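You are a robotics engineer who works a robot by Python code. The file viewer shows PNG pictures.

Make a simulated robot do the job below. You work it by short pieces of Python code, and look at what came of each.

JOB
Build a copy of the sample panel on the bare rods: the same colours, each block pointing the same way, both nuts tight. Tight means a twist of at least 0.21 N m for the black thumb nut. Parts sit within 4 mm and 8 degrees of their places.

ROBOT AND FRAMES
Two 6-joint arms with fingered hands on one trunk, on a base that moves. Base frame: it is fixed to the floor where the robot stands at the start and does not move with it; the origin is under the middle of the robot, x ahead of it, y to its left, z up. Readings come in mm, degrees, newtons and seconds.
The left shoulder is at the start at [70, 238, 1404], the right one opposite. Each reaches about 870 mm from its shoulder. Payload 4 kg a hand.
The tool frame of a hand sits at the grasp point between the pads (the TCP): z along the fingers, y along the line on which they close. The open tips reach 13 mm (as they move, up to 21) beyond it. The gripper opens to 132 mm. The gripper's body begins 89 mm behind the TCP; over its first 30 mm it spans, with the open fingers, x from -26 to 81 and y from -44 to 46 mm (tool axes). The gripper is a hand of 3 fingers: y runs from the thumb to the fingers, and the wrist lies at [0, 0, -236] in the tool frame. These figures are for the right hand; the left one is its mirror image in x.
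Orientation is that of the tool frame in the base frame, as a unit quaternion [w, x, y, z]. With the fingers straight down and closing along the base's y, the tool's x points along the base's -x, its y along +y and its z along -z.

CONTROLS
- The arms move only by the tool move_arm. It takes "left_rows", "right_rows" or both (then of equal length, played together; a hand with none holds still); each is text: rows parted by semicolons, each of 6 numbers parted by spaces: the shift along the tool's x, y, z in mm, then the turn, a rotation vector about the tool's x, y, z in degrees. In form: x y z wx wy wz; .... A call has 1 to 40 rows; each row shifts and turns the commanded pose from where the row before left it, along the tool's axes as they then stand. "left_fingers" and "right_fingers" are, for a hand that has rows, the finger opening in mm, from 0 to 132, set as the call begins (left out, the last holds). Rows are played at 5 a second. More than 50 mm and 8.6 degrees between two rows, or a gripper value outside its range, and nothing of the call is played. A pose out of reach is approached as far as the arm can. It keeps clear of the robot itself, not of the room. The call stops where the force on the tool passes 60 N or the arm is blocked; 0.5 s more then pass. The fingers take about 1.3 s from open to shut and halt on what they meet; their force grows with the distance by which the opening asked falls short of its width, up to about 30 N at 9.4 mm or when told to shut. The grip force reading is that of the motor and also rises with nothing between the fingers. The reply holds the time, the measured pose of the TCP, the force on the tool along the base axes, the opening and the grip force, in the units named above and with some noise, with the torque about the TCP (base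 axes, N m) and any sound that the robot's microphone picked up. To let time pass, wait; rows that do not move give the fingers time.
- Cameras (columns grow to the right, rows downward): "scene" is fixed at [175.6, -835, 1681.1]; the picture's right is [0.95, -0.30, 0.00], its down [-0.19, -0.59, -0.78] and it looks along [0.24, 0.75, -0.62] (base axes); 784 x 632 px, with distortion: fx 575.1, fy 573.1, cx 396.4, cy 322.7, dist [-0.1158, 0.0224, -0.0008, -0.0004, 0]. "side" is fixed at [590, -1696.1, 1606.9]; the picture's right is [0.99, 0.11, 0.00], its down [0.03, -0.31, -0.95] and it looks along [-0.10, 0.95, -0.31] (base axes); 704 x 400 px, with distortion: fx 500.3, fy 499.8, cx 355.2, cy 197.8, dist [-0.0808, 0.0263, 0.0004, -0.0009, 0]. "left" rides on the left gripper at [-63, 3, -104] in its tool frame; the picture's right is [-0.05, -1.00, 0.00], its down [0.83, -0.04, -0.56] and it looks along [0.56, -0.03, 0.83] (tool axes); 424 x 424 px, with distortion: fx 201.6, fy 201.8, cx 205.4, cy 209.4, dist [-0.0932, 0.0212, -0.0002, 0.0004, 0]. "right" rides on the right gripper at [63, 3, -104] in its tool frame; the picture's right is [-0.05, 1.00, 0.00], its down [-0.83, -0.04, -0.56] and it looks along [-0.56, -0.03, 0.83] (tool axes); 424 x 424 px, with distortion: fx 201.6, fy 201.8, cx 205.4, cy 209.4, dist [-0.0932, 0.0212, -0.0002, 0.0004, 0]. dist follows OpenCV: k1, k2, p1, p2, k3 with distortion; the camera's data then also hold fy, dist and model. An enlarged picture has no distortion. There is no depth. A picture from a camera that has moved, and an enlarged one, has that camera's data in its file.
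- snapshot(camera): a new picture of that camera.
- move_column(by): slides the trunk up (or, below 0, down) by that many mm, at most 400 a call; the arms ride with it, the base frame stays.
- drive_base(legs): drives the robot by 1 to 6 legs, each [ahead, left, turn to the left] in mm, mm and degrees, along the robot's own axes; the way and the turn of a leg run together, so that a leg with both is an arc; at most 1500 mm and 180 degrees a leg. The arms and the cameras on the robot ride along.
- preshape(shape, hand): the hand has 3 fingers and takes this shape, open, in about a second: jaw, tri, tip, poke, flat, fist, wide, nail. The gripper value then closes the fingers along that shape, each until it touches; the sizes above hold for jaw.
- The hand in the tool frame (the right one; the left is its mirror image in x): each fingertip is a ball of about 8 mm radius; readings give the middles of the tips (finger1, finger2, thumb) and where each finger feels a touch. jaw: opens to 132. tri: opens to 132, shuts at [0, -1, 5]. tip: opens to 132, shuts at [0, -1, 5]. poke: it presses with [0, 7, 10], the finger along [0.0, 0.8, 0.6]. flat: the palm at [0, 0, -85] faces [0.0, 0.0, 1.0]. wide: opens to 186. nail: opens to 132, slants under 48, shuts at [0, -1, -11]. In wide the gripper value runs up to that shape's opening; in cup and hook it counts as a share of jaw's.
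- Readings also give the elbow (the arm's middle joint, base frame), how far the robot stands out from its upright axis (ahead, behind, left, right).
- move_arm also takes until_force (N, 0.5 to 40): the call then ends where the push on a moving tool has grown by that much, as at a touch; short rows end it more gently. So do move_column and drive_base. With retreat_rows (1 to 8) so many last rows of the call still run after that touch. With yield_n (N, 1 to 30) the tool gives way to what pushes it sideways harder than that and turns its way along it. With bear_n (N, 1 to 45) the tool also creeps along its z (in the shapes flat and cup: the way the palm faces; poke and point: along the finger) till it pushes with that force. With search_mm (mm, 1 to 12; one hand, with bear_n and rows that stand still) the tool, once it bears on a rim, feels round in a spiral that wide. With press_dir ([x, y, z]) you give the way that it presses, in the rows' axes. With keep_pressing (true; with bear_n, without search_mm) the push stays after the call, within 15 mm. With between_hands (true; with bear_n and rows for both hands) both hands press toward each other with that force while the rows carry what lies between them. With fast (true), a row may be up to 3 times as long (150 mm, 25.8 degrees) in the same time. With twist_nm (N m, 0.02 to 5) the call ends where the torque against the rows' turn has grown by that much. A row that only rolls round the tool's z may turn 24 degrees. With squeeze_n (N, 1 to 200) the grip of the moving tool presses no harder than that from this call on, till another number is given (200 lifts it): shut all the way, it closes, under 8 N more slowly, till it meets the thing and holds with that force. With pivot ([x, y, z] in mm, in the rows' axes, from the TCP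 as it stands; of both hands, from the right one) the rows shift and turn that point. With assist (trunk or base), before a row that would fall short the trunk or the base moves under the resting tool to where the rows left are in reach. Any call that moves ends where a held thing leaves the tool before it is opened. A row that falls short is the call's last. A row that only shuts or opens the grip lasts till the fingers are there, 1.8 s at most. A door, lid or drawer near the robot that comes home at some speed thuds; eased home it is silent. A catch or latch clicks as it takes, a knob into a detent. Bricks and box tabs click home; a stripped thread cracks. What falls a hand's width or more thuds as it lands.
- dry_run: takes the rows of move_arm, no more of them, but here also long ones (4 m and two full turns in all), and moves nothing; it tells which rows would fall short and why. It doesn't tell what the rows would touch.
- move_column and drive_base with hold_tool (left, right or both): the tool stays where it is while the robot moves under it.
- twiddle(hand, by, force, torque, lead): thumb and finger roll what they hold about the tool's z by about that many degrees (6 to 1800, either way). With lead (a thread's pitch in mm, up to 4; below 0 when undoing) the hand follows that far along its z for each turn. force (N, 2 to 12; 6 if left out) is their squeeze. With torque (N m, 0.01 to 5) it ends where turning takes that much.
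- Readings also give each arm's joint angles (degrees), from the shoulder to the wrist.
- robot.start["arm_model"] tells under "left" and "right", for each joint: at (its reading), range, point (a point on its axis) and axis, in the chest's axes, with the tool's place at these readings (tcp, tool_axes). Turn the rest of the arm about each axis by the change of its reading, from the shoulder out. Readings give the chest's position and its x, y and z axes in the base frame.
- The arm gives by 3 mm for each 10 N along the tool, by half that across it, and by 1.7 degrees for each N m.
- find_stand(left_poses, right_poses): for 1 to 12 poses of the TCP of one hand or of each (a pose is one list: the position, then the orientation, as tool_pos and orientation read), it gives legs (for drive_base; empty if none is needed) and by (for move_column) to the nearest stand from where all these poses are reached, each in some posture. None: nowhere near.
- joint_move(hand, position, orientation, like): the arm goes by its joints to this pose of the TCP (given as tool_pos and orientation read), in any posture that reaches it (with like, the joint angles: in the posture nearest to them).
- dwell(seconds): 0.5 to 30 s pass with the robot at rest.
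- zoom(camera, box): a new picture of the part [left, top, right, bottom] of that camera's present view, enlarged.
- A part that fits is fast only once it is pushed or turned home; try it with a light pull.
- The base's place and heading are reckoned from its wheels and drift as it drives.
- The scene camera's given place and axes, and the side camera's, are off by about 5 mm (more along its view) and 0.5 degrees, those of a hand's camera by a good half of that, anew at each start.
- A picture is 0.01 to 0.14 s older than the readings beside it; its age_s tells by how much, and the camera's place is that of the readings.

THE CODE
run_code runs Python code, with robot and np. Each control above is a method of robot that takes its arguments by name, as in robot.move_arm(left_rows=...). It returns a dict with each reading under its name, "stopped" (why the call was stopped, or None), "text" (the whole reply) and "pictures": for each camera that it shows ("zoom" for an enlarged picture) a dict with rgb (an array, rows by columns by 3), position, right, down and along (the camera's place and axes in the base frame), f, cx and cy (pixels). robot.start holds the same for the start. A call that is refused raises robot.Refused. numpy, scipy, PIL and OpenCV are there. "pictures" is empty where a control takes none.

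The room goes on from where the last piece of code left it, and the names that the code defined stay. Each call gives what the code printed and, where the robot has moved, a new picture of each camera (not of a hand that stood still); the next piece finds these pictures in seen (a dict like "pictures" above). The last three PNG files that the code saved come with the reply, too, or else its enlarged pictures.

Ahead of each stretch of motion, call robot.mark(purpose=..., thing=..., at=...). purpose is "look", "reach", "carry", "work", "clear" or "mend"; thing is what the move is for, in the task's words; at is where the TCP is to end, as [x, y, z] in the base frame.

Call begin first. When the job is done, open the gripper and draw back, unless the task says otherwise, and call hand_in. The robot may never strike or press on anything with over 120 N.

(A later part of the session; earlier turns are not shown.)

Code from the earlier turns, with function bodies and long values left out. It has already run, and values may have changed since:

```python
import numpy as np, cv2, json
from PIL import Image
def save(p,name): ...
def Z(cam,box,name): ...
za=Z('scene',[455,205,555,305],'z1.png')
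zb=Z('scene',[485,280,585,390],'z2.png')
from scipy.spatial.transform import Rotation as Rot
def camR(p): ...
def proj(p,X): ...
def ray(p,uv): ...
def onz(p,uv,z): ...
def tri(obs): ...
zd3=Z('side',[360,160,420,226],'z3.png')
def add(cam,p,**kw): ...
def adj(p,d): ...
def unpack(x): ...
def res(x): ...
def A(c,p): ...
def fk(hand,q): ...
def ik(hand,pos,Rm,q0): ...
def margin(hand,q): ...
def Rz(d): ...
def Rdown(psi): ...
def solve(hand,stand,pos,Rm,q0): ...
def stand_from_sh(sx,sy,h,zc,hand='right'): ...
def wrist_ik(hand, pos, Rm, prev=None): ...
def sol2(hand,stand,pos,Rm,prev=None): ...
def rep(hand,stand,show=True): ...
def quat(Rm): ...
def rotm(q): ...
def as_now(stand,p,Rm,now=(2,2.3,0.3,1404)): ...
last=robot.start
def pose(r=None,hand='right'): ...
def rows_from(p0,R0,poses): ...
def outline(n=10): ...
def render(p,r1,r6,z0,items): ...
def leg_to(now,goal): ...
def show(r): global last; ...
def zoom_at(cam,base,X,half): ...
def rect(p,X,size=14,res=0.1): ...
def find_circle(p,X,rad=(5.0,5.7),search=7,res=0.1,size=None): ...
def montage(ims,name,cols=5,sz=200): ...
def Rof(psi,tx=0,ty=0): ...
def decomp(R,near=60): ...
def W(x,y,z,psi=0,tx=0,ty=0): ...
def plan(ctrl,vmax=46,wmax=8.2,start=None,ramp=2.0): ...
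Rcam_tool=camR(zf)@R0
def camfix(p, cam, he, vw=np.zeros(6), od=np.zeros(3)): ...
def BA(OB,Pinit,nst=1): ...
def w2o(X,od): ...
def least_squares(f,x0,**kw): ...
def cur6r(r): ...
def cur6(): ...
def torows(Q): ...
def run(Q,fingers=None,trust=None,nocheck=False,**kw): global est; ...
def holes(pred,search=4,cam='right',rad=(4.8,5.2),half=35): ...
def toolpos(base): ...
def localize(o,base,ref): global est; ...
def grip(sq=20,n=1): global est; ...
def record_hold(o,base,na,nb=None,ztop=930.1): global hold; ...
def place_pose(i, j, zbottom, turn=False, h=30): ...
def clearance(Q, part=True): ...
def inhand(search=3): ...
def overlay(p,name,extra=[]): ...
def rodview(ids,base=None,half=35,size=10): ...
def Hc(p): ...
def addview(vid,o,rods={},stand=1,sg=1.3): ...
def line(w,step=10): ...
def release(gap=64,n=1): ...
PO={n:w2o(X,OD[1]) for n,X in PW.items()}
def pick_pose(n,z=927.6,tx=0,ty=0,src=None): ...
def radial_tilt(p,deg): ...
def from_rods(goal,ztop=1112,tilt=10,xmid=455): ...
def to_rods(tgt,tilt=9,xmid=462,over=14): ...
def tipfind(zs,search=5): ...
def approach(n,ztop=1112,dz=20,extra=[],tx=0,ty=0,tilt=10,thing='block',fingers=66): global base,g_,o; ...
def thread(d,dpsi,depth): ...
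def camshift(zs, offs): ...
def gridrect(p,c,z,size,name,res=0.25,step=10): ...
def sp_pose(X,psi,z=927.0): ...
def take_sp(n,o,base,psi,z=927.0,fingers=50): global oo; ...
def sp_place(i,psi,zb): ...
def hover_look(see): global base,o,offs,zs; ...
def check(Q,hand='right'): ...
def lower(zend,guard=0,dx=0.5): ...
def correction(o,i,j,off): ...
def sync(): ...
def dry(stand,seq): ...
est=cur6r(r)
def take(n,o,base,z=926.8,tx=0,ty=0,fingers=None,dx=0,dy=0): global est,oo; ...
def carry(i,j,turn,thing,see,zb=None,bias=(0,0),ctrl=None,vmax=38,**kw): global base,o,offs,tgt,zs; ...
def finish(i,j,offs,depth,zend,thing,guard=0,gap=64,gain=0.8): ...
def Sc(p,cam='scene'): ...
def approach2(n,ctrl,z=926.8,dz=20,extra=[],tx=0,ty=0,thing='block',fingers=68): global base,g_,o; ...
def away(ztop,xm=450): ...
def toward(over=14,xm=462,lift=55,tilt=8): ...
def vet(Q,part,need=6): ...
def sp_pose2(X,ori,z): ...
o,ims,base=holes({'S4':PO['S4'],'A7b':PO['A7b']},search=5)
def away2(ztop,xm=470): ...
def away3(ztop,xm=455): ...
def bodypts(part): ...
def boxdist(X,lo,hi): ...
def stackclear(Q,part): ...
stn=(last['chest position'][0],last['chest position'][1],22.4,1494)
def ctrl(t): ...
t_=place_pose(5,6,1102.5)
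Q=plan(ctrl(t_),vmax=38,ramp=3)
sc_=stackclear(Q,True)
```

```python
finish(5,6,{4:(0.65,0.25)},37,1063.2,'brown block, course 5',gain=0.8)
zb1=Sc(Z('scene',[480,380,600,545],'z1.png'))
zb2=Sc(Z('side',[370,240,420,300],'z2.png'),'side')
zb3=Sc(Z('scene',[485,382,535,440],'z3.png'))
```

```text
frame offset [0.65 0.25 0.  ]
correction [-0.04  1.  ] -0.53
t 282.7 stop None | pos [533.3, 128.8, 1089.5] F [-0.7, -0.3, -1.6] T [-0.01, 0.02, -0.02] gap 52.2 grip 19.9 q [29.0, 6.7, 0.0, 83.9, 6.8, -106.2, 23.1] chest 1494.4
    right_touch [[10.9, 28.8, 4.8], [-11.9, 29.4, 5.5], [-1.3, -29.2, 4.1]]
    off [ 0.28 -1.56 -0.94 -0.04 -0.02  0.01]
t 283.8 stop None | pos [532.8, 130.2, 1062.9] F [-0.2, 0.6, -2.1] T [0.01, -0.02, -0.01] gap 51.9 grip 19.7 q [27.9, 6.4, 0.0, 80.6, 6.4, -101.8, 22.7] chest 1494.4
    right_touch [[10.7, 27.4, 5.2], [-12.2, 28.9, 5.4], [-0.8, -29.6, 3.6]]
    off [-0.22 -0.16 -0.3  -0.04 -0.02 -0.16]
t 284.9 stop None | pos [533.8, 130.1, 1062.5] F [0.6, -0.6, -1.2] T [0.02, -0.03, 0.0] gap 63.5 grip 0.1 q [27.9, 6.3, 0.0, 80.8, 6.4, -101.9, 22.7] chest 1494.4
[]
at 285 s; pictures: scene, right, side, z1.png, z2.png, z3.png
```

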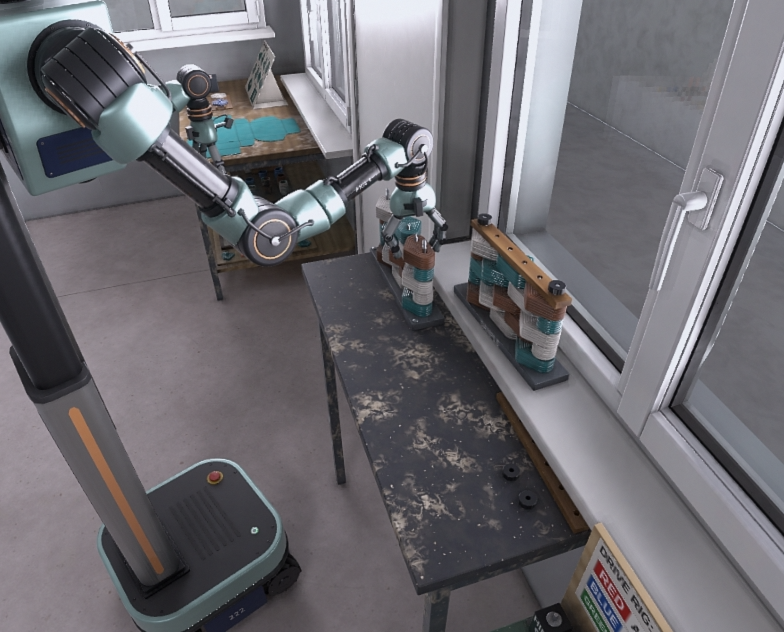

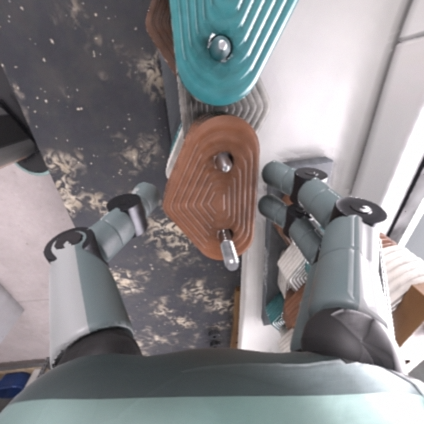

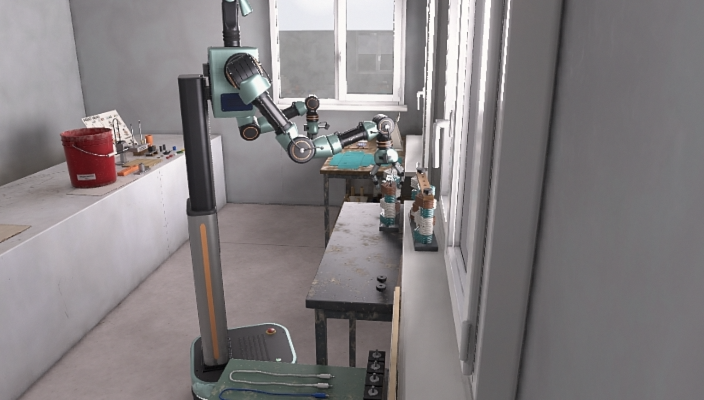

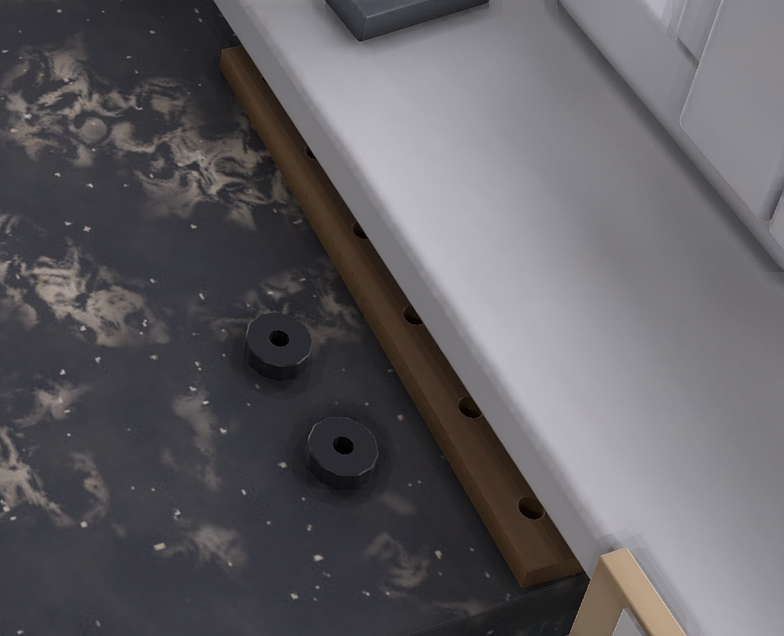

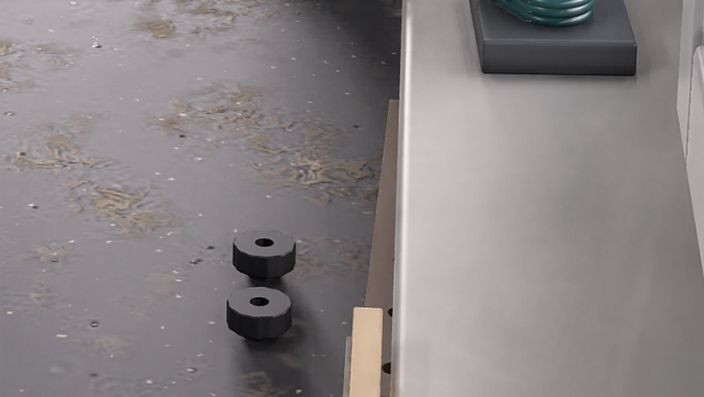

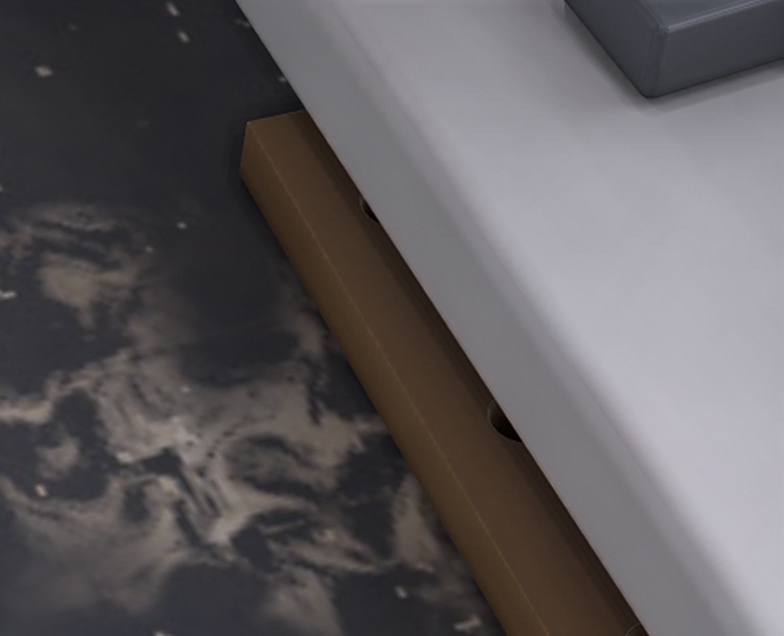

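```python
zt=914.0
print('far corner top',onz(zb3,(247,123),zt),tri([(zb3,(247,123)),(zb2,(389,99))]),'bottom',onz(zb3,(240,175),900))
print('edge pts',[onz(zb3,uv,zt) for uv in[(350,307),(530,600)]])
print('near corner',onz(zb1,(529,571),zt),onz(zb1,(523,587),900),onz(zb1,(579,561),zt))
for uv in[(531,508),(470,407),(414,315)]: print('hole',onz(zb1,uv,zt))
# sill lower edge: plane through scene camera, intersect with x from the side camera
print('side sill',[onz(zb2,uv,z) for uv in[(402,10),(393,390)] for z in(925,945)])
for uv in[(240,2),(500,400),(640,625)]:
    o_,d_=ray(zb3,uv); print('sill lower edge',[o_+d_*(x-o_[0])/d_[0] for x in(592,594,596)])
# sample bar
zs_=Sc(za); zs2_=Sc(zb)
top=1130.5
for uv in[(176,99),(208,93)]: print('sample bar far',onz(zs_,uv,top))
for uv in[(512,134),(606,110),(505,168)]: print('sample bar near',onz(zs2_,uv,top))
print([onz(zs_,uv,top) for uv in[(337,201),(420,280),(511,366),(607,458)]])
print(tri([(zs2_,(512,134)),(Sc(zd3,'side'),(550,218))]),tri([(zs2_,(606,110)),(Sc(zd3,'side'),(614,218))]),tri([(zs2_,(505,168)),(Sc(zd3,'side'),(550,242))]))
a_=gridrect(zb1,(570,-400),zt,90,None,res=0.25); b_=gridrect(zb1,(570,-240),zt,90,None,res=0.25); Image.fromarray(np.hstack([a_,b_])).save('r.png')
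zz=Z('scene',[556,500,612,556],'z1.png')
```

```text
far corner top [ 590.03 -174.67  914.  ] (array([ 590.18, -174.4 ,  913.66]), [0.0, 0.0]) bottom [ 590.79 -173.78  900.  ]
edge pts [array([ 587.71, -218.87,  914.  ]), array([ 586.72, -284.6 ,  914.  ])]
near corner [ 580.1  -473.76  914.  ] [ 581.21 -472.67  900.  ] [ 601.47 -476.09  914.  ]
hole [ 596.24 -449.41  914.  ]
hole [ 597.95 -399.17  914.  ]
hole [ 599.46 -349.36  914.  ]
side sill [array([595.38, -85.53, 925.  ]), array([ 595.29, -132.69,  945.  ]), array([ 596.14, -488.08,  925.  ]), array([ 596.03, -523.5 ,  945.  ])]
sill lower edge [array([ 592.  , -163.35,  932.02]), array([ 594.  , -160.1 ,  928.36]), array([ 596.  , -156.84,  924.71])]
sill lower edge [array([ 592.  , -259.03,  932.19]), array([ 594.  , -256.24,  928.54]), array([ 596.  , -253.45,  924.88])]
sill lower edge [array([ 592.  , -306.  ,  930.39]), array([ 594.  , -303.44,  926.73]), array([ 596.  , -300.88,  923.06])]
sample bar far [ 637.35   94.49 1130.5 ]
sample bar far [ 648.65   94.97 1130.5 ]
sample bar near [ 655.73 -205.12 1130.5 ]
sample bar near [ 687.12 -203.27 1130.5 ]
sample bar near [ 645.69 -218.54 1130.5 ]
[array([ 657.9 ,   20.33, 1130.5 ]), array([ 660.96,  -28.99, 1130.5 ]), array([ 664.25,  -79.17, 1130.5 ]), array([ 667.18, -129.02, 1130.5 ])]
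(array([ 653.57, -207.8 , 1132.56]), [0.3, 0.3]) (array([ 686.19, -204.63, 1132.08]), [0.4, 0.4]) (array([ 654.34, -206.79, 1119.35]), [0.6, 0.6])
at 285 s; pictures: r.png, z1.png
```

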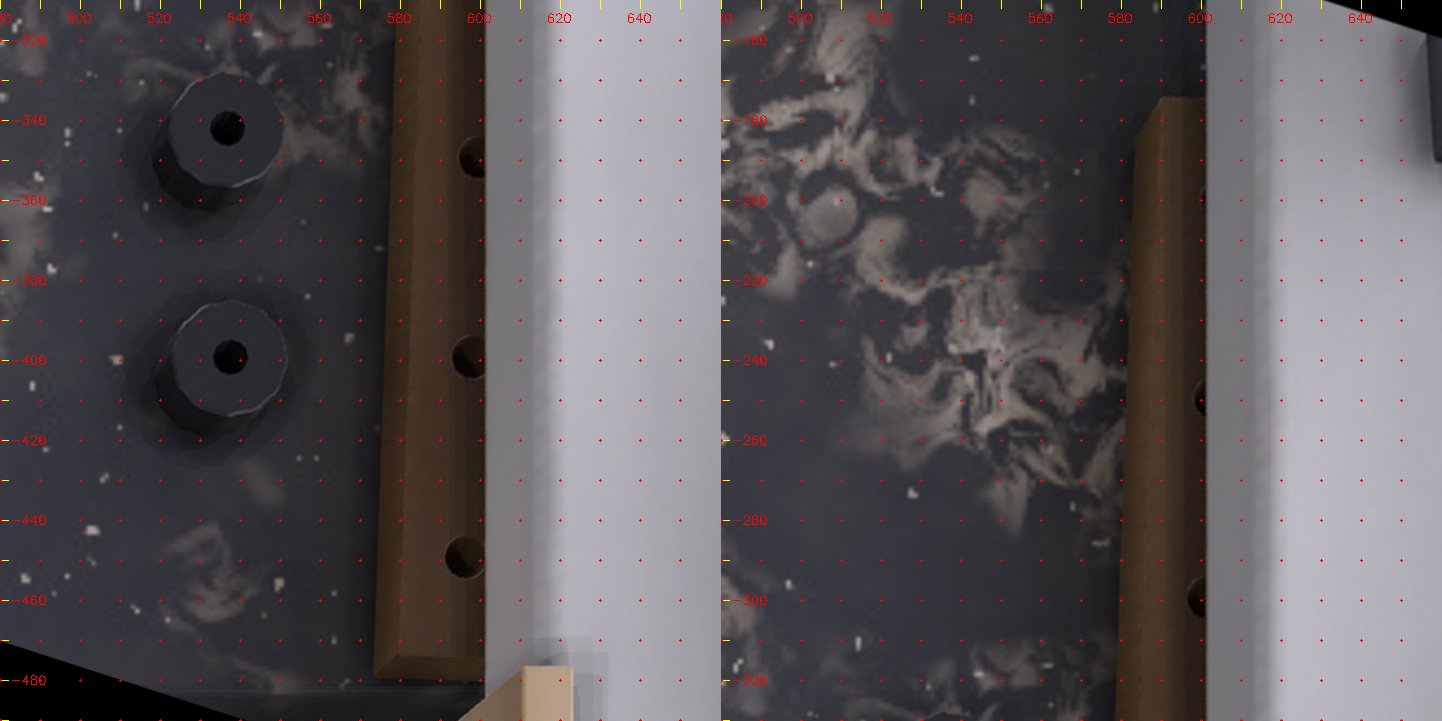

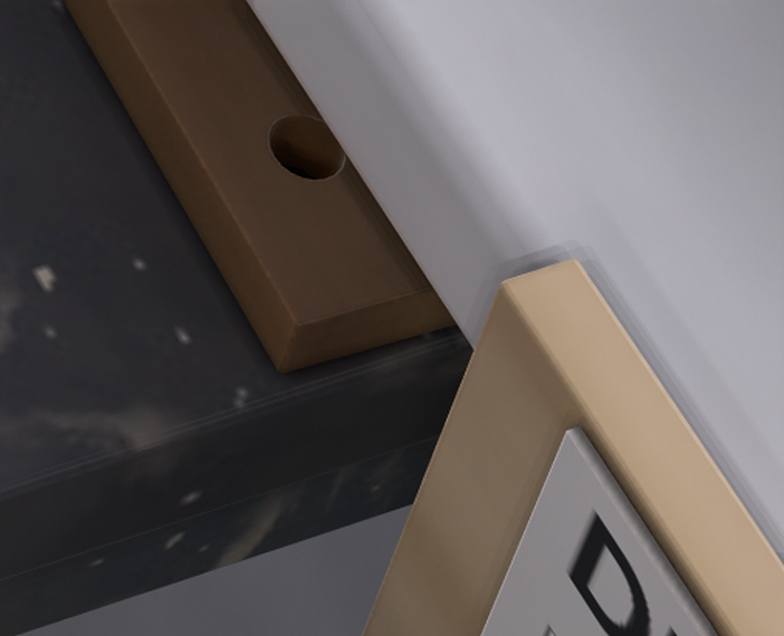

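```python
print('sign top corners',tri([(zb1,(604,555)),(zb2,(354,308))]),tri([(zb1,(627,548)),(zb2,(382,308))]))
scn=Sc(seen['scene']); sdd=Sc(seen['side'],'side')
print('window handle',tri([(scn,(688,202)),(sdd,(437,125))]),tri([(scn,(656,289)),(sdd,(437,168))]))
print('window frame foot',onz(scn,(620,425),951),onz(scn,(680,470),951))
def Rpoke(psi,tl): return Rz(psi)@Rof(0,0,-tl)
for zc in(1330,1300,1270):
  for psi,tl in[(-30,10),(-30,15),(0,15)]:
    stn=(last['chest position'][0],last['chest position'][1],22.4,zc)
    print(zc,psi,tl,[sol2('right',stn,p,Rpoke(psi,tl))[1].round(0)[[0,1,3,5]] for p in([585,-440,927],[585,-440,950],[560,-285,927],[512,-230,927],[512,-230,950])], sol2('right',stn,[528,-114,914],Rdown(0))[1].round(0)[[0,1,3,5]],sol2('right',stn,[528,-114,940],Rdown(0))[1].round(0)[[0,1,3,5]])
```

```text
sign top corners (array([ 579.77, -503.53,  970.88]), [0.8, 0.8]) (array([ 590.5 , -503.15,  970.72]), [0.0, 0.0])
window handle (array([ 676.67, -379.75, 1389.98]), [4.1, 4.1]) (array([ 680.91, -371.53, 1266.31]), [0.7, 0.7])
window frame foot [ 737.41 -342.03  951.  ] [ 774.71 -455.76  951.  ]
1330 -30 10 [array([ 51.,  57.,  11., -66.]), array([ 55.,  58.,  11., -69.]), array([ 12.,  59.,  68., -82.]), array([ -4.,  66.,  88., -79.]), array([-42., 109.,  90., -42.])] [  19.   41.   81. -102.] [  20.   42.   83. -105.]
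1330 -30 15 [array([ 50.,  57.,  11., -63.]), array([ 44.,  59.,  21., -69.]), array([  5.,  62.,  74., -76.]), array([-47., 110.,  93., -36.]), array([-13.,  77.,  95., -70.])] [  19.   41.   81. -102.] [  20.   42.   83. -105.]
1330 0 15 [array([ 48.,  59.,  11., -64.]), array([ 51.,  60.,  11., -68.]), array([-58., 114.,  72., -27.]), array([-24.,  83.,  92., -53.]), array([-26.,  90.,  92., -52.])] [  19.   41.   81. -102.] [  20.   42.   83. -105.]
1300 -30 10 [array([ 56.,  58.,  11., -70.]), array([ 59.,  59.,  11., -73.]), array([ 12.,  62.,  71., -85.]), array([ -6.,  72.,  91., -78.]), array([ -9.,  79.,  93., -76.])] [  20.   43.   84. -105.] [  21.   44.   86. -108.]
1300 -30 15 [array([ 42.,  60.,  24., -71.]), array([ 39.,  62.,  30., -75.]), array([-51., 114.,  77., -35.]), array([-15.,  79.,  96., -69.]), array([-21.,  90.,  97., -63.])] [  20.   43.   84. -105.] [  21.   44.   86. -108.]
1300 0 15 [array([ 52.,  60.,  11., -68.]), array([ 56.,  61.,  11., -71.]), array([ -1.,  71.,  75., -69.]), array([-25.,  90.,  92., -53.]), array([-21.,  90.,  92., -59.])] [  20.   43.   84. -105.] [  21.   44.   86. -108.]
1270 -30 10 [array([ 60.,  59.,  11., -74.]), array([ 64.,  59.,  11., -76.]), array([-47., 115.,  73., -44.]), array([-10.,  81.,  93., -75.]), array([-15.,  90.,  94., -70.])] [  22.   44.   86. -109.] [  23.   46.   88. -112.]
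1270 -30 15 [array([ 38.,  62.,  31., -76.]), array([ 38.,  64.,  35., -79.]), array([-41., 110.,  80., -42.]), array([-20.,  90.,  97., -64.]), array([-16.,  90.,  97., -69.])] [  22.   44.   86. -109.] [  23.   46.   88. -112.]
1270 0 15 [array([ 57.,  61.,  11., -72.]), array([ 53.,  63.,  18., -77.]), array([-36., 103.,  77., -43.]), array([-20.,  90.,  92., -60.]), array([-16.,  90.,  92., -65.])] [  22.   44.   86. -109.] [  23.   46.   88. -112.]
at 285 s; pictures: none, as the robot has not moved
```

```python
for zc in(1400,1370,1350):
  for psi,tl in[(-20,15),(-30,15),(-30,20)]:
    stn=(last['chest position'][0],last['chest position'][1],22.4,zc)
    print(zc,psi,tl,[sol2('right',stn,p,Rpoke(psi,tl))[1].round(0)[[0,1,3,5]] for p in([585,-385,927],[560,-375,960],[557,-240,927],[514,-175,927],[514,-175,950])], sol2('right',stn,[530,-114,914],Rdown(0))[1].round(0)[[0,1,3,5]])
```

```text
1400 -20 15 [array([ 36.,  52.,  20., -60.]), array([ 11.,  61.,  51., -66.]), array([  6.,  51.,  72., -72.]), array([ -2.,  49.,  89., -76.]), array([ -3.,  53.,  92., -78.])] [ 18.  35.  71. -92.]
1400 -30 15 [array([ 35.,  51.,  23., -61.]), array([ 12.,  60.,  52., -68.]), array([  8.,  49.,  71., -74.]), array([ -0.,  47.,  88., -79.]), array([ -1.,  50.,  92., -81.])] [ 18.  35.  71. -92.]
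1400 -30 20 [array([ 21.,  53.,  39., -59.]), array([  3.,  63.,  59., -61.]), array([  4.,  50.,  76., -70.]), array([ -4.,  47.,  92., -76.]), array([ -4.,  51.,  95., -78.])] [ 18.  35.  71. -92.]
1370 -20 15 [array([ 28.,  55.,  34., -66.]), array([  8.,  65.,  56., -68.]), array([  5.,  55.,  76., -74.]), array([ -3.,  54.,  93., -78.]), array([ -4.,  58.,  96., -79.])] [ 18.  37.  75. -96.]
1370 -30 15 [array([ 28.,  55.,  35., -67.]), array([  9.,  64.,  57., -70.]), array([  7.,  53.,  76., -77.]), array([ -1.,  51.,  92., -82.]), array([ -1.,  55.,  95., -84.])] [ 18.  37.  75. -96.]
1370 -30 20 [array([ 17.,  57.,  47., -63.]), array([ -1.,  68.,  64., -62.]), array([  2.,  54.,  81., -73.]), array([ -4.,  52.,  96., -79.]), array([ -5.,  55.,  99., -80.])] [ 18.  37.  75. -96.]
1350 -20 15 [array([ 25.,  57.,  39., -69.]), array([  6.,  68.,  58., -69.]), array([  5.,  57.,  78., -76.]), array([ -4.,  57.,  95., -79.]), array([ -4.,  61.,  98., -80.])] [ 19.  39.  78. -99.]
1350 -30 15 [array([ 26.,  57.,  40., -70.]), array([  7.,  67.,  59., -71.]), array([  7.,  55.,  78., -79.]), array([ -1.,  54.,  95., -83.]), array([ -1.,  58.,  97., -85.])] [ 19.  39.  78. -99.]
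1350 -30 20 [array([ 15.,  59.,  50., -65.]), array([ -3.,  71.,  66., -62.]), array([  2.,  57.,  83., -75.]), array([ -5.,  55.,  99., -80.]), array([ -5.,  59., 101., -81.])] [ 19.  39.  78. -99.]
at 285 s; pictures: none, as the robot has not moved
```

```python
pc=sync(); est[:3]=[533.3,130.0,1062.8]
oriP=np.array(decomp(Rpoke(-25,15),0)); print(oriP)
H=np.r_[550,-372,1085,oriP]; s=est.copy()
Q=plan([np.r_[s[:2],1098,s[3:]],W(533,100,1106,0,2,-7),W(530,0,1104,-3,1,-9),W(535,-200,1092,-17,-4,-12),H],vmax=44,ramp=2.5); print(check(Q),stackclear(Q,False)); vet(Q,False)
robot.mark(purpose='reach',thing='wooden bar under the sill',at=[585,-385,927])
r=run(Q,trust=1)
r=show(robot.preshape(shape='poke',hand='right')); print(r['right_fingertips'],r['right_shape'])
zsd=Z('side',[345,170,425,260],'z1.png')
```

```text
commanded [ 533.17  130.37 1063.42] [-0.81  3.02 -5.98] est [ 533.02  130.36 1063.2    -0.77    2.98   -5.94]
[-25.    -6.34 -13.59]
[(12, 6, 0), (8, 6, 0), (7, 6, 0), (8, 6, 0), (10, 6, 0), (14, 6, 0), (18, 6, 0), (24, 6, 0), (30, 6, 0), (36, 6, 0), (42, 6, 0), (46, 6, 0), (48, 6, 0), (49, 6, 0), (49, 6, 0)] [-5, 10, 17, 26, 26, 26, 25, 24, 23, 21, 31, 45, 58, 75, 84]
rows 15 joint margin (7, 6, 0) ik err 0 clear [16, 14, 15, 44, 85, 113, 138, 167, 200, 235, 273, 311, 345, 367, 379]
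t 289.1 stop None | pos [550.1, -371.8, 1084.6] F [-0.2, -0.2, -0.2] T [-0.02, 0.01, 0.02] gap 63.6 grip 0.1 q [-0.4, 69.1, 0.0, 61.6, 65.7, -66.0, 22.6] chest 1493.9
    off [ 0.1   0.2  -0.4   0.3  -0.18  0.14]
t 290.7 stop None | pos [550.4, -371.9, 1084.9] F [0.5, -0.2, -0.4] T [-0.01, 0.0, 0.01] gap 0.0 grip 0.1 q [-0.4, 69.1, 0.0, 61.6, 65.7, -66.0, 22.6] chest 1493.9
[[12.6, 16.3, -19.2], [-12.5, 15.1, -19.1], [0.2, 27.0, -14.8]] poke
at 291 s; pictures: scene, right, side, z1.png
```

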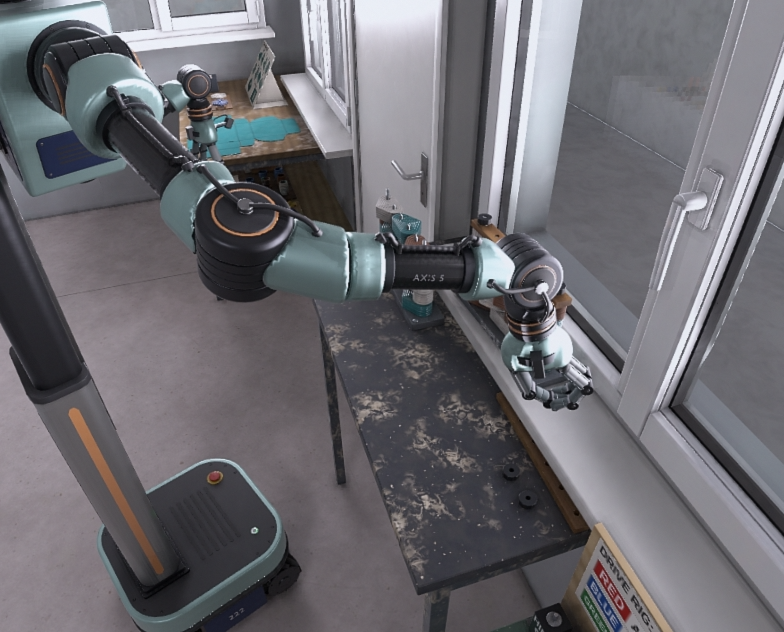

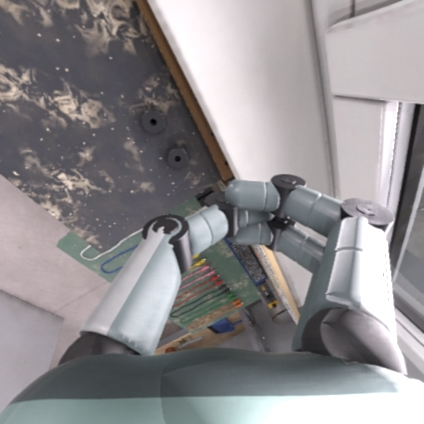

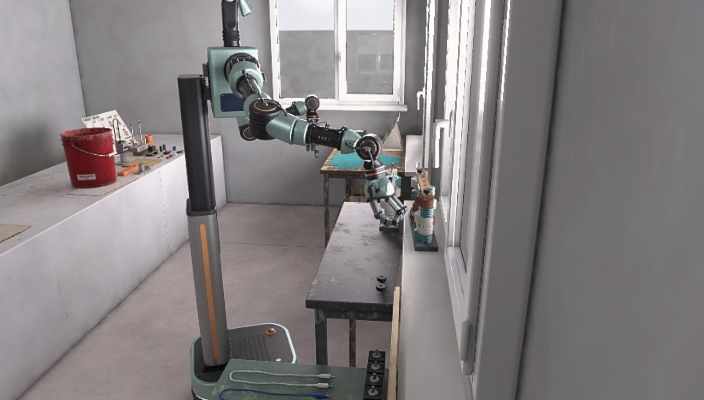

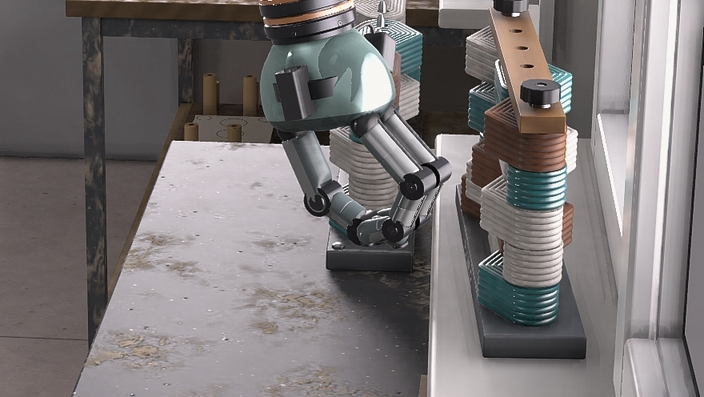

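```python
print(last['text'])
for zc in(1430,1400,1380):
  for tx,ty in[(0,-30),(-8,-28),(-14,-28)]:
    stn=(last['chest position'][0],last['chest position'][1],22.4,zc); R_=Rof(-90,tx,ty)
    print(zc,tx,ty,[sol2('right',stn,p,R_)[1].round(0)[[0,1,3,5,6]] for p in([583,-385,927],[555,-385,960],[555,-240,927],[512,-175,927],[512,-175,950])])
```

```text
time: 290.7
left_tool_pos: [150.7, 626.1, 1074.3]
left_orientation: [0.0, -0.198, 0.98, -0.001]
left_ft_force: [-0.3, -0.4, 0.0]
left_torque: [0.03, 0.0, 0.01]
left_finger_gap: 131.9
left_grip_force: 0.1
left_shape: jaw
left_fingertips: [[-11.3, 73.3, 5.5], [12.3, 74.6, 4.8], [0.0, -74.3, 4.1]]
left_joint angles: [5.2, 22.6, 0.0, 111.7, 25.0, -115.0, 99.0]
left_elbow: [-137.2, 545.3, 1201.6]
right_tool_pos: [550.4, -371.9, 1084.9]
right_orientation: [0.111, 0.835, 0.535, 0.068]
right_ft_force: [0.5, -0.2, -0.4]
right_torque: [-0.01, 0.0, 0.01]
right_finger_gap: 0.0
right_grip_force: 0.1
right_shape: poke
right_fingertips: [[12.6, 16.3, -19.2], [-12.5, 15.1, -19.1], [0.2, 27.0, -14.8]]
right_joint angles: [-0.4, 69.1, 0.0, 61.6, 65.7, -66.0, 22.6]
right_elbow: [185.6, -292.9, 1382.1]
trunk travel left (down, up): [-940.0, 0.0]
robot x, y, heading: [-112.6, 162.7, 22.7]
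stands out: [511.0, 266.0, 425.0, 805.0]
chest position: [-110.0, 160.3, 1493.9]
chest axes: [[0.9217, 0.3879, -0.0017], [-0.3879, 0.9217, 0.001], [0.002, -0.0003, 1.0]]
1430 0 -30 [array([ 13.,  54.,  34., -43.,  57.]), array([-10.,  65.,  55., -39.,  73.]), array([ -9.,  54.,  77., -44., 105.]), array([-17.,  52.,  93., -48., 123.]), array([-19.,  57.,  96., -49., 127.])]
1430 -8 -28 [array([  9.,  54.,  44., -43.,  74.]), array([-10.,  64.,  61., -40.,  90.]), array([ -6.,  50.,  79., -52., 111.]), array([-12.,  46.,  94., -59., 123.]), array([-14.,  50.,  97., -61., 126.])]
1430 -14 -28 [array([  7.,  53.,  49., -42.,  86.]), array([-11.,  63.,  65., -42., 100.]), array([ -4.,  47.,  80., -57., 114.]), array([-10.,  41.,  94., -65., 123.]), array([-11.,  45.,  98., -68., 125.])]
1400 0 -30 [array([  6.,  59.,  44., -44.,  66.]), array([-18.,  72.,  61., -36.,  78.]), array([-13.,  60.,  82., -45., 111.]), array([-20.,  59.,  97., -49., 128.]), array([-23.,  66., 101., -48., 134.])]
1400 -8 -28 [array([  3.,  58.,  52., -45.,  81.]), array([-17.,  71.,  67., -39.,  95.]), array([ -8.,  55.,  84., -55., 115.]), array([-14.,  52.,  98., -62., 127.]), array([-16.,  57., 102., -63., 130.])]
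1400 -14 -28 [array([  2.,  57.,  56., -45.,  91.]), array([-17.,  70.,  70., -42., 106.]), array([ -6.,  51.,  85., -60., 117.]), array([-11.,  46.,  99., -68., 125.]), array([-12.,  50., 102., -71., 128.])]
1380 0 -30 [array([  2.,  62.,  49., -45.,  70.]), array([-25.,  79.,  64., -33.,  79.]), array([-15.,  64.,  85., -44., 114.]), array([-23.,  65., 100., -48., 133.]), array([-27.,  73., 103., -45., 140.])]
1380 -8 -28 [array([  0.,  62.,  56., -46.,  84.]), array([-24.,  78.,  70., -36.,  99.]), array([-10.,  59.,  87., -56., 118.]), array([-16.,  56., 101., -63., 130.]), array([ -58.,  118.,  104.,  -30., -163.])]
1380 -14 -28 [array([ -1.,  61.,  60., -47.,  94.]), array([-58., 103.,  73., -15., 132.]), array([ -8.,  55.,  88., -62., 119.]), array([-12.,  50., 102., -70., 127.]), array([-13.,  54., 105., -72., 130.])]
at 291 s; pictures: none, as the robot has not moved
```

```python
oriP=np.array([-90,-8,-28.])
def decomp(R,near=60):
    z=R[:,2]; ax=np.cross([0,0,-1.],z); s=np.linalg.norm(ax)
    w=np.degrees(ax/s*np.arcsin(min(1,s))) if s>1e-9 else np.zeros(3)
    R2=Rot.from_rotvec(np.radians(w)).as_matrix().T@R
    psi=np.degrees(np.arctan2(R2[1,1],R2[0,1])); psi=(psi-near+180)%360-180+near
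    return psi,w[0],w[1]
def cur6r(r):
    p,R=pose(r); return np.r_[p,decomp(R,est[3])]
Q=plan([W(560,-380,1050,-60,-7,-20),np.r_[566,-385,1008,oriP]],ramp=2); print(check(Q))
r=run(Q,fingers=132,trust=1); print(r['right_fingertips'],r['right_finger_gap'])
r=show(robot.move_column(by=-55)); est[2]-=55; print(r['right_fingertips'],cur6r(r),est)
zsd=Z('side',[355,225,425,305],'z1.png'); zh=Hc(Z('right',[130,110,330,310],'z2.png'))
```

```text
[(50, 6, 0), (51, 6, 0), (54, 6, 0), (56, 6, 0), (57, 4, 0), (57, 4, 0), (56, 4, 0), (55, 4, 0), (54, 4, 0), (53, 4, 0), (53, 4, 0)]
t 293.5 stop None | pos [566.7, -383.4, 1007.1] F [-0.6, -0.3, 0.7] T [0.0, 0.03, -0.01] gap 0.0 grip 0.0 q [-4.2, 60.3, 0.0, 55.3, 62.0, -41.0, 84.2] chest 1493.9
    off [ 0.7   1.6  -0.9  -0.12  0.21 -0.02]
[[11.6, 14.9, -19.3], [-11.6, 15.0, -20.5], [-0.5, 25.6, -16.3]] 0.0
t 294.8 stop None | pos [565.8, -384.3, 952.7] F [-0.1, -0.3, 0.2] T [0.0, -0.01, 0.02] gap 0.0 grip 0.1 q [-4.3, 60.4, 0.0, 55.4, 62.2, -41.1, 84.0] chest 1439.0
[[11.6, 14.9, -19.3], [-11.6, 15.0, -20.5], [-0.5, 25.6, -16.3]] [ 565.8  -384.3   952.7   -89.88   -7.85  -27.93] [ 566. -385.  953.  -90.   -8.  -28.]
at 295 s; pictures: scene, right, left, side, z1.png, z2.png
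```

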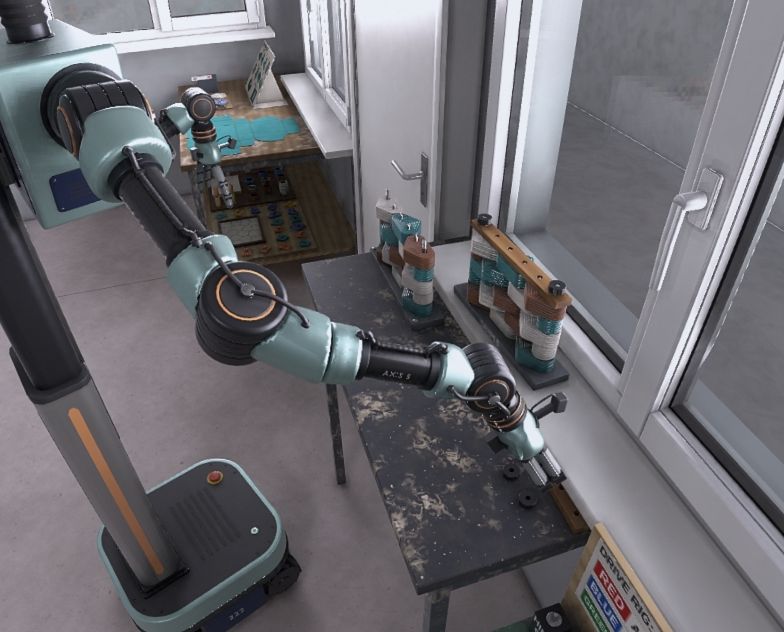

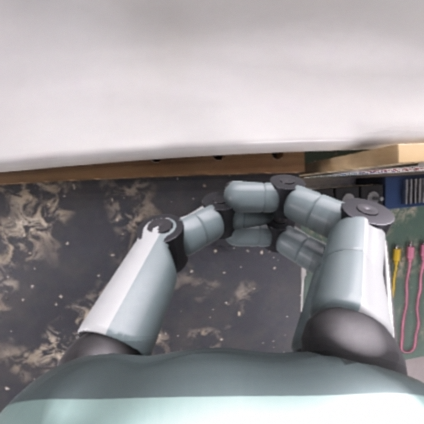

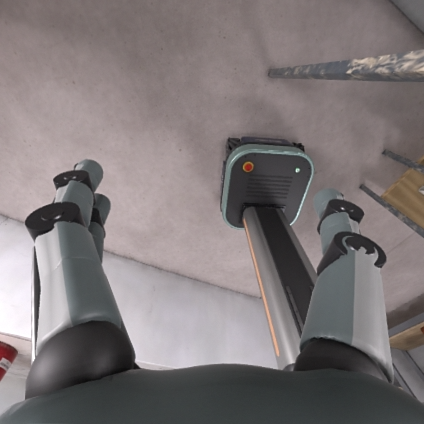

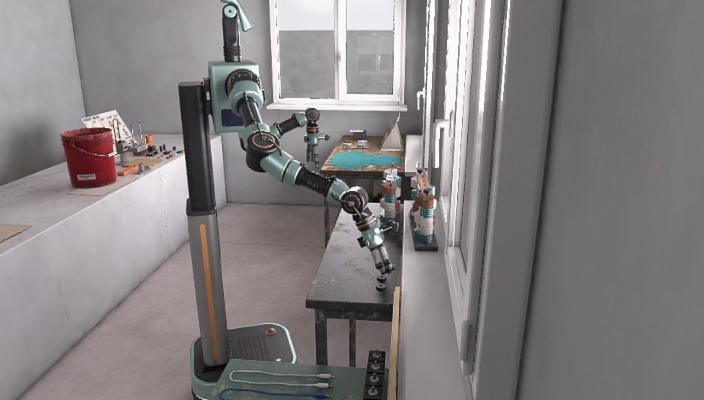

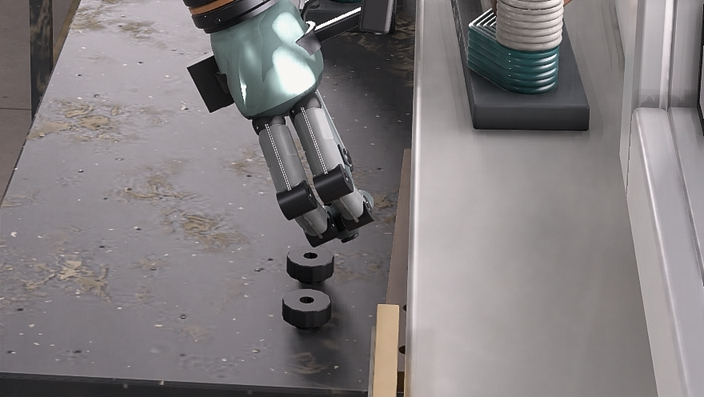

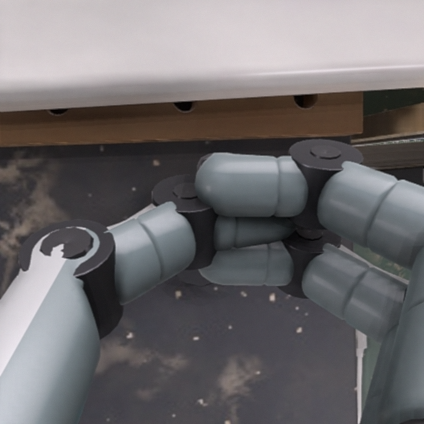

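```python
def toolpt(z,uv,x):
    raw=z['raw']; Rp=camR(raw).T@Rcam_tool; t_=np.array(raw['position'])-Rp@[63,3,-104]
    o_,d_=ray(z,uv); o_=Rp.T@(o_-t_); d_=Rp.T@d_; return o_+d_*(x-o_[0])/d_[0]
print('thumb PIP',toolpt(zh,(62,244),11),'thumb DIP',toolpt(zh,(187,190),10))
print('finger1 tip',toolpt(zh,(226,184),12),'finger1 DIP',toolpt(zh,(324,151),21))
zh2=Hc(Z('right',[185,165,305,285],'z2.png'))
zsc=Z('scene',[510,440,590,520],'z1.png')
print(last['text'][last['text'].find('right_tool'):])
```

```text
thumb PIP [ 11.   -21.65 -41.45] thumb DIP [ 10.     5.18 -20.16]
finger1 tip [ 12.    14.59 -21.42] finger1 DIP [ 21.    35.66 -24.03]
right_tool_pos: [565.8, -384.3, 952.7]
right_orientation: [0.068, 0.968, 0.001, 0.241]
right_ft_force: [-0.1, -0.3, 0.2]
right_torque: [0.0, -0.01, 0.02]
right_finger_gap: 0.0
right_grip_force: 0.1
right_shape: poke
right_fingertips: [[11.6, 14.9, -19.3], [-11.6, 15.0, -20.5], [-0.5, 25.6, -16.3]]
right_joint angles: [-4.3, 60.4, 0.0, 55.4, 62.2, -41.1, 84.0]
right_elbow: [167.1, -279.4, 1278.7]
trunk travel left (down, up): [-885.0, 55.0]
robot x, y, heading: [-112.6, 162.7, 22.7]
stands out: [511.0, 266.0, 425.0, 824.0]
chest position: [-111.2, 160.8, 1439.0]
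chest axes: [[0.9217, 0.3879, -0.0015], [-0.3879, 0.9217, 0.0009], [0.0017, -0.0003, 1.0]]
at 295 s; pictures: z2.png, z1.png
```

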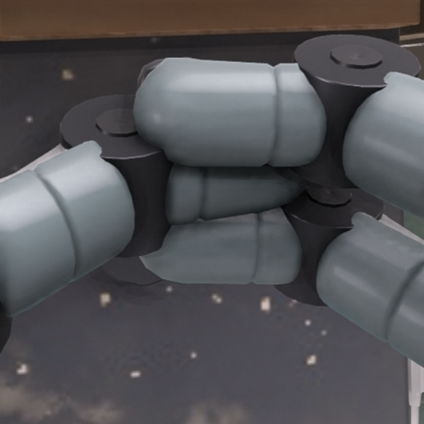

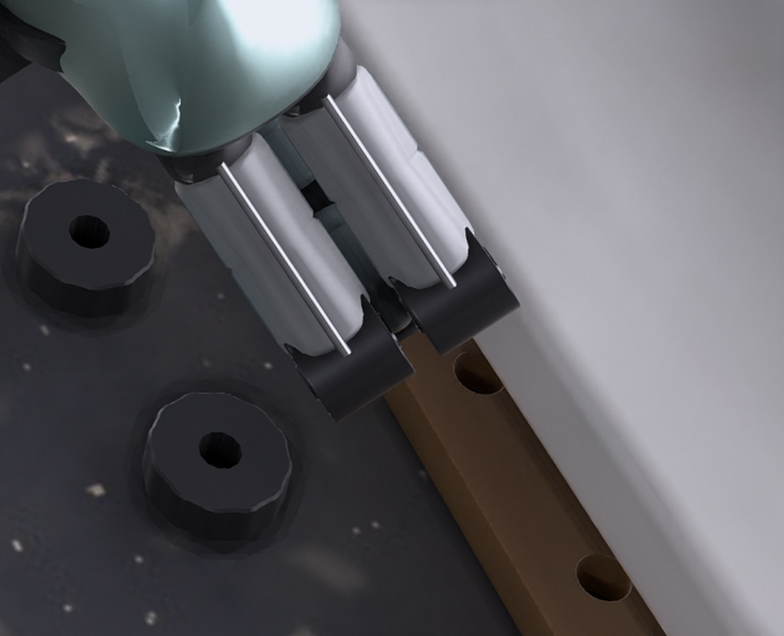

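```python
robot.mark(purpose='mend',thing='pressing finger for the bar',at=[566,-385,953])
r=show(robot.preshape(shape='poke',hand='right')); print(r['right_fingertips'],r['right_shape'])
```

```text
t 295.7 stop None | pos [566.0, -384.2, 952.2] F [0.2, 0.5, 0.8] T [-0.01, -0.03, -0.03] gap 0.0 grip 0.0 q [-4.2, 60.3, 0.0, 55.3, 62.1, -41.1, 84.0] chest 1439.0
[[11.6, 14.9, -19.3], [-11.6, 15.0, -20.5], [-0.5, 25.6, -16.3]] poke
at 296 s; pictures: scene, side
```

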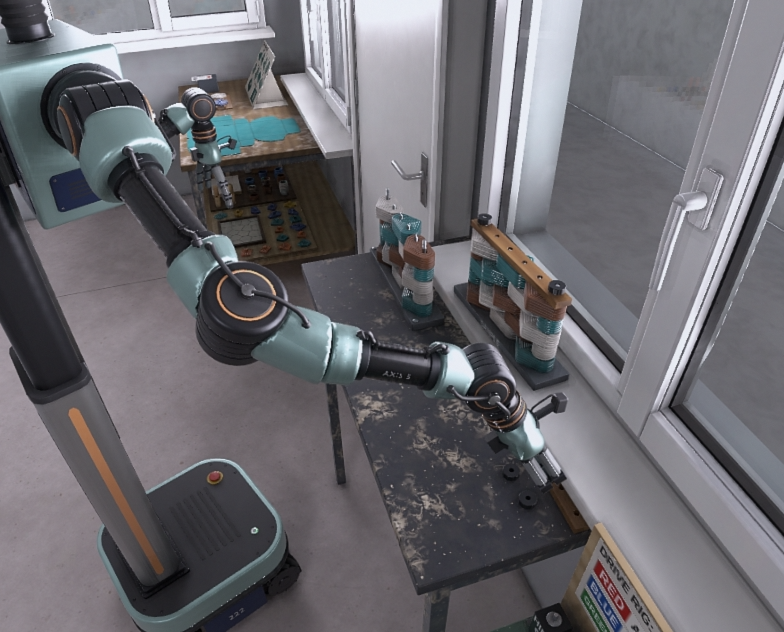

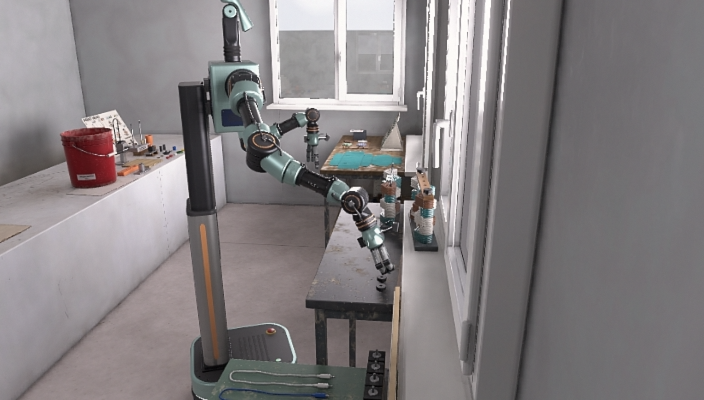

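```python
r=show(robot.move_arm(right_rows='0 0 0 0 0 0; 0 0 0 0 0 0',right_fingers=132,squeeze_n=200)); print(r['right_fingertips'],r['right_shape'])
```

```text
t 296.1 stop None | pos [566.0, -384.2, 952.3] F [0.1, 0.0, 0.3] T [-0.01, 0.04, -0.02] gap 0.0 grip 0.0 q [-4.2, 60.3, 0.0, 55.3, 62.1, -41.1, 84.0] chest 1439.0
[[11.6, 14.9, -19.3], [-11.6, 15.0, -20.5], [-0.5, 25.6, -16.3]] poke
at 296 s; pictures: scene, side
```

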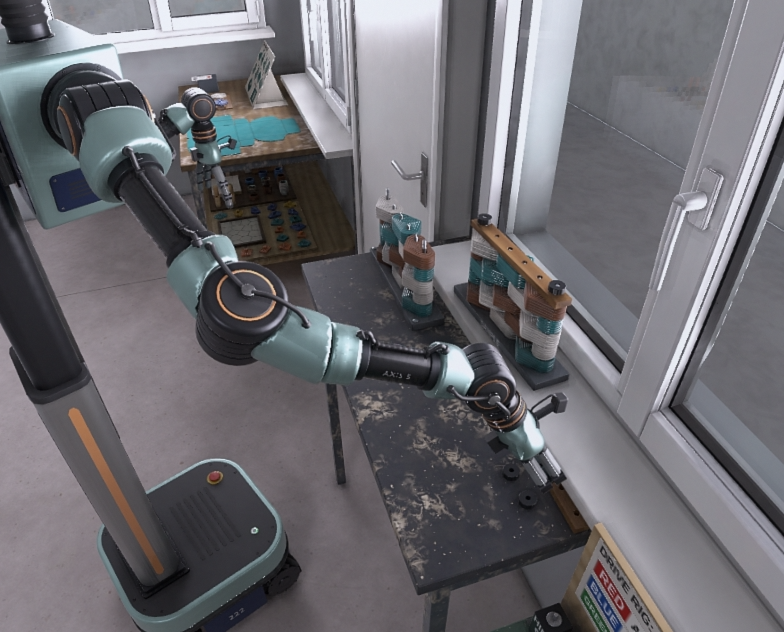

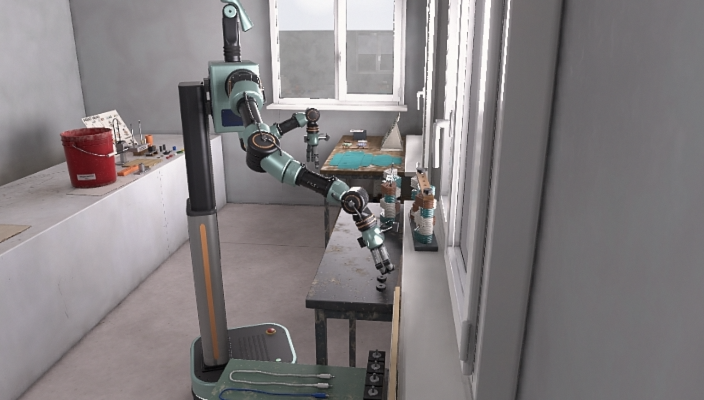

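```python
def digits(g):
    h=g/2+8.5; k=(72-g)/72
    F=[(h-0.5,5),(h+11+3*k,-15),(max(h+13,50),-45)]; T=[(-h-0.5,4.3),(-h-6-5*k,-17),(-max(h+13,50),-45)]
    segs=[[np.array([x,y,z]) for y,z in F] for x in(12,-12)]+[[np.array([0,y,z]) for y,z in T]]
    return [np.array([a+(b-a)*t for a,b in zip(s[:-1],s[1:]) for t in np.linspace(0,1,6)]) for s in segs]
def thumb_pose(X,ori,g=43): return np.r_[np.array(X,float)-Rof(*ori)@[0,-(g/2+9),4.3],ori]
def envclear(w,g):
    out=[]
    for dg in digits(g):
        X=w[:3]+dg@Rof(*w[3:]).T
        sill=boxdist(X,[594,-900,926],[800,290,951]).min()-8.5
        nut=min(np.hypot(np.maximum(0,np.linalg.norm(X[:,:2]-PO[n][:2],axis=1)-14.5),np.maximum(0,X[:,2]-916.5)).min() for n in('N1','N2'))-8.5
        out.append((round(sill,1),round(nut,1),round(X[:,2].min()-8-914,1)))
    return out
oriP=np.array([-105,-15,-26.])
stn=(last['chest position'][0],last['chest position'][1],22.4,1439)
for X in([585,-385,922],[577,-340,922],[557,-240,922],[514,-175,922]):
    w=thumb_pose(X,oriP); print(w,envclear(w,43),sol2('right',stn,w[:3],Rof(*w[3:]))[1].round(0))
print(envclear(est,132))
```

```text
[ 574.33 -412.86  929.67 -105.    -15.    -26.  ] [(np.float64(7.3), np.float64(41.3), np.float64(13.0)), (np.float64(27.9), np.float64(22.6), np.float64(1.4)), (np.float64(1.3), np.float64(28.5), np.float64(0.0))] [ 11.  53.   0.  40.  46. -42.  93.]
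[ 566.33 -367.86  929.67 -105.    -15.    -26.  ] [(np.float64(15.3), np.float64(18.3), np.float64(13.0)), (np.float64(35.9), np.float64(-1.6), np.float64(1.4)), (np.float64(9.0), np.float64(19.0), np.float64(0.0))] [  2.  53.   0.  56.  40. -45. 108.]
[ 546.33 -267.86  929.67 -105.    -15.    -26.  ] [(np.float64(35.3), np.float64(28.6), np.float64(13.0)), (np.float64(55.8), np.float64(26.9), np.float64(1.4)), (np.float64(28.7), np.float64(83.1), np.float64(0.0))] [ -5.  49.   0.  77.  26. -56. 127.]
[ 503.33 -202.86  929.67 -105.    -15.    -26.  ] [(np.float64(78.3), np.float64(91.6), np.float64(13.0)), (np.float64(98.8), np.float64(101.2), np.float64(1.4)), (np.float64(71.6), np.float64(147.2), np.float64(0.0))] [-12.  45.   0.  92.  18. -64. 138.]
[(np.float64(13.4), np.float64(65.2), np.float64(42.1)), (np.float64(30.3), np.float64(51.3), np.float64(30.9)), (np.float64(15.0), np.float64(31.7), np.float64(17.2))]
at 296 s; pictures: none, as the robot has not moved
```

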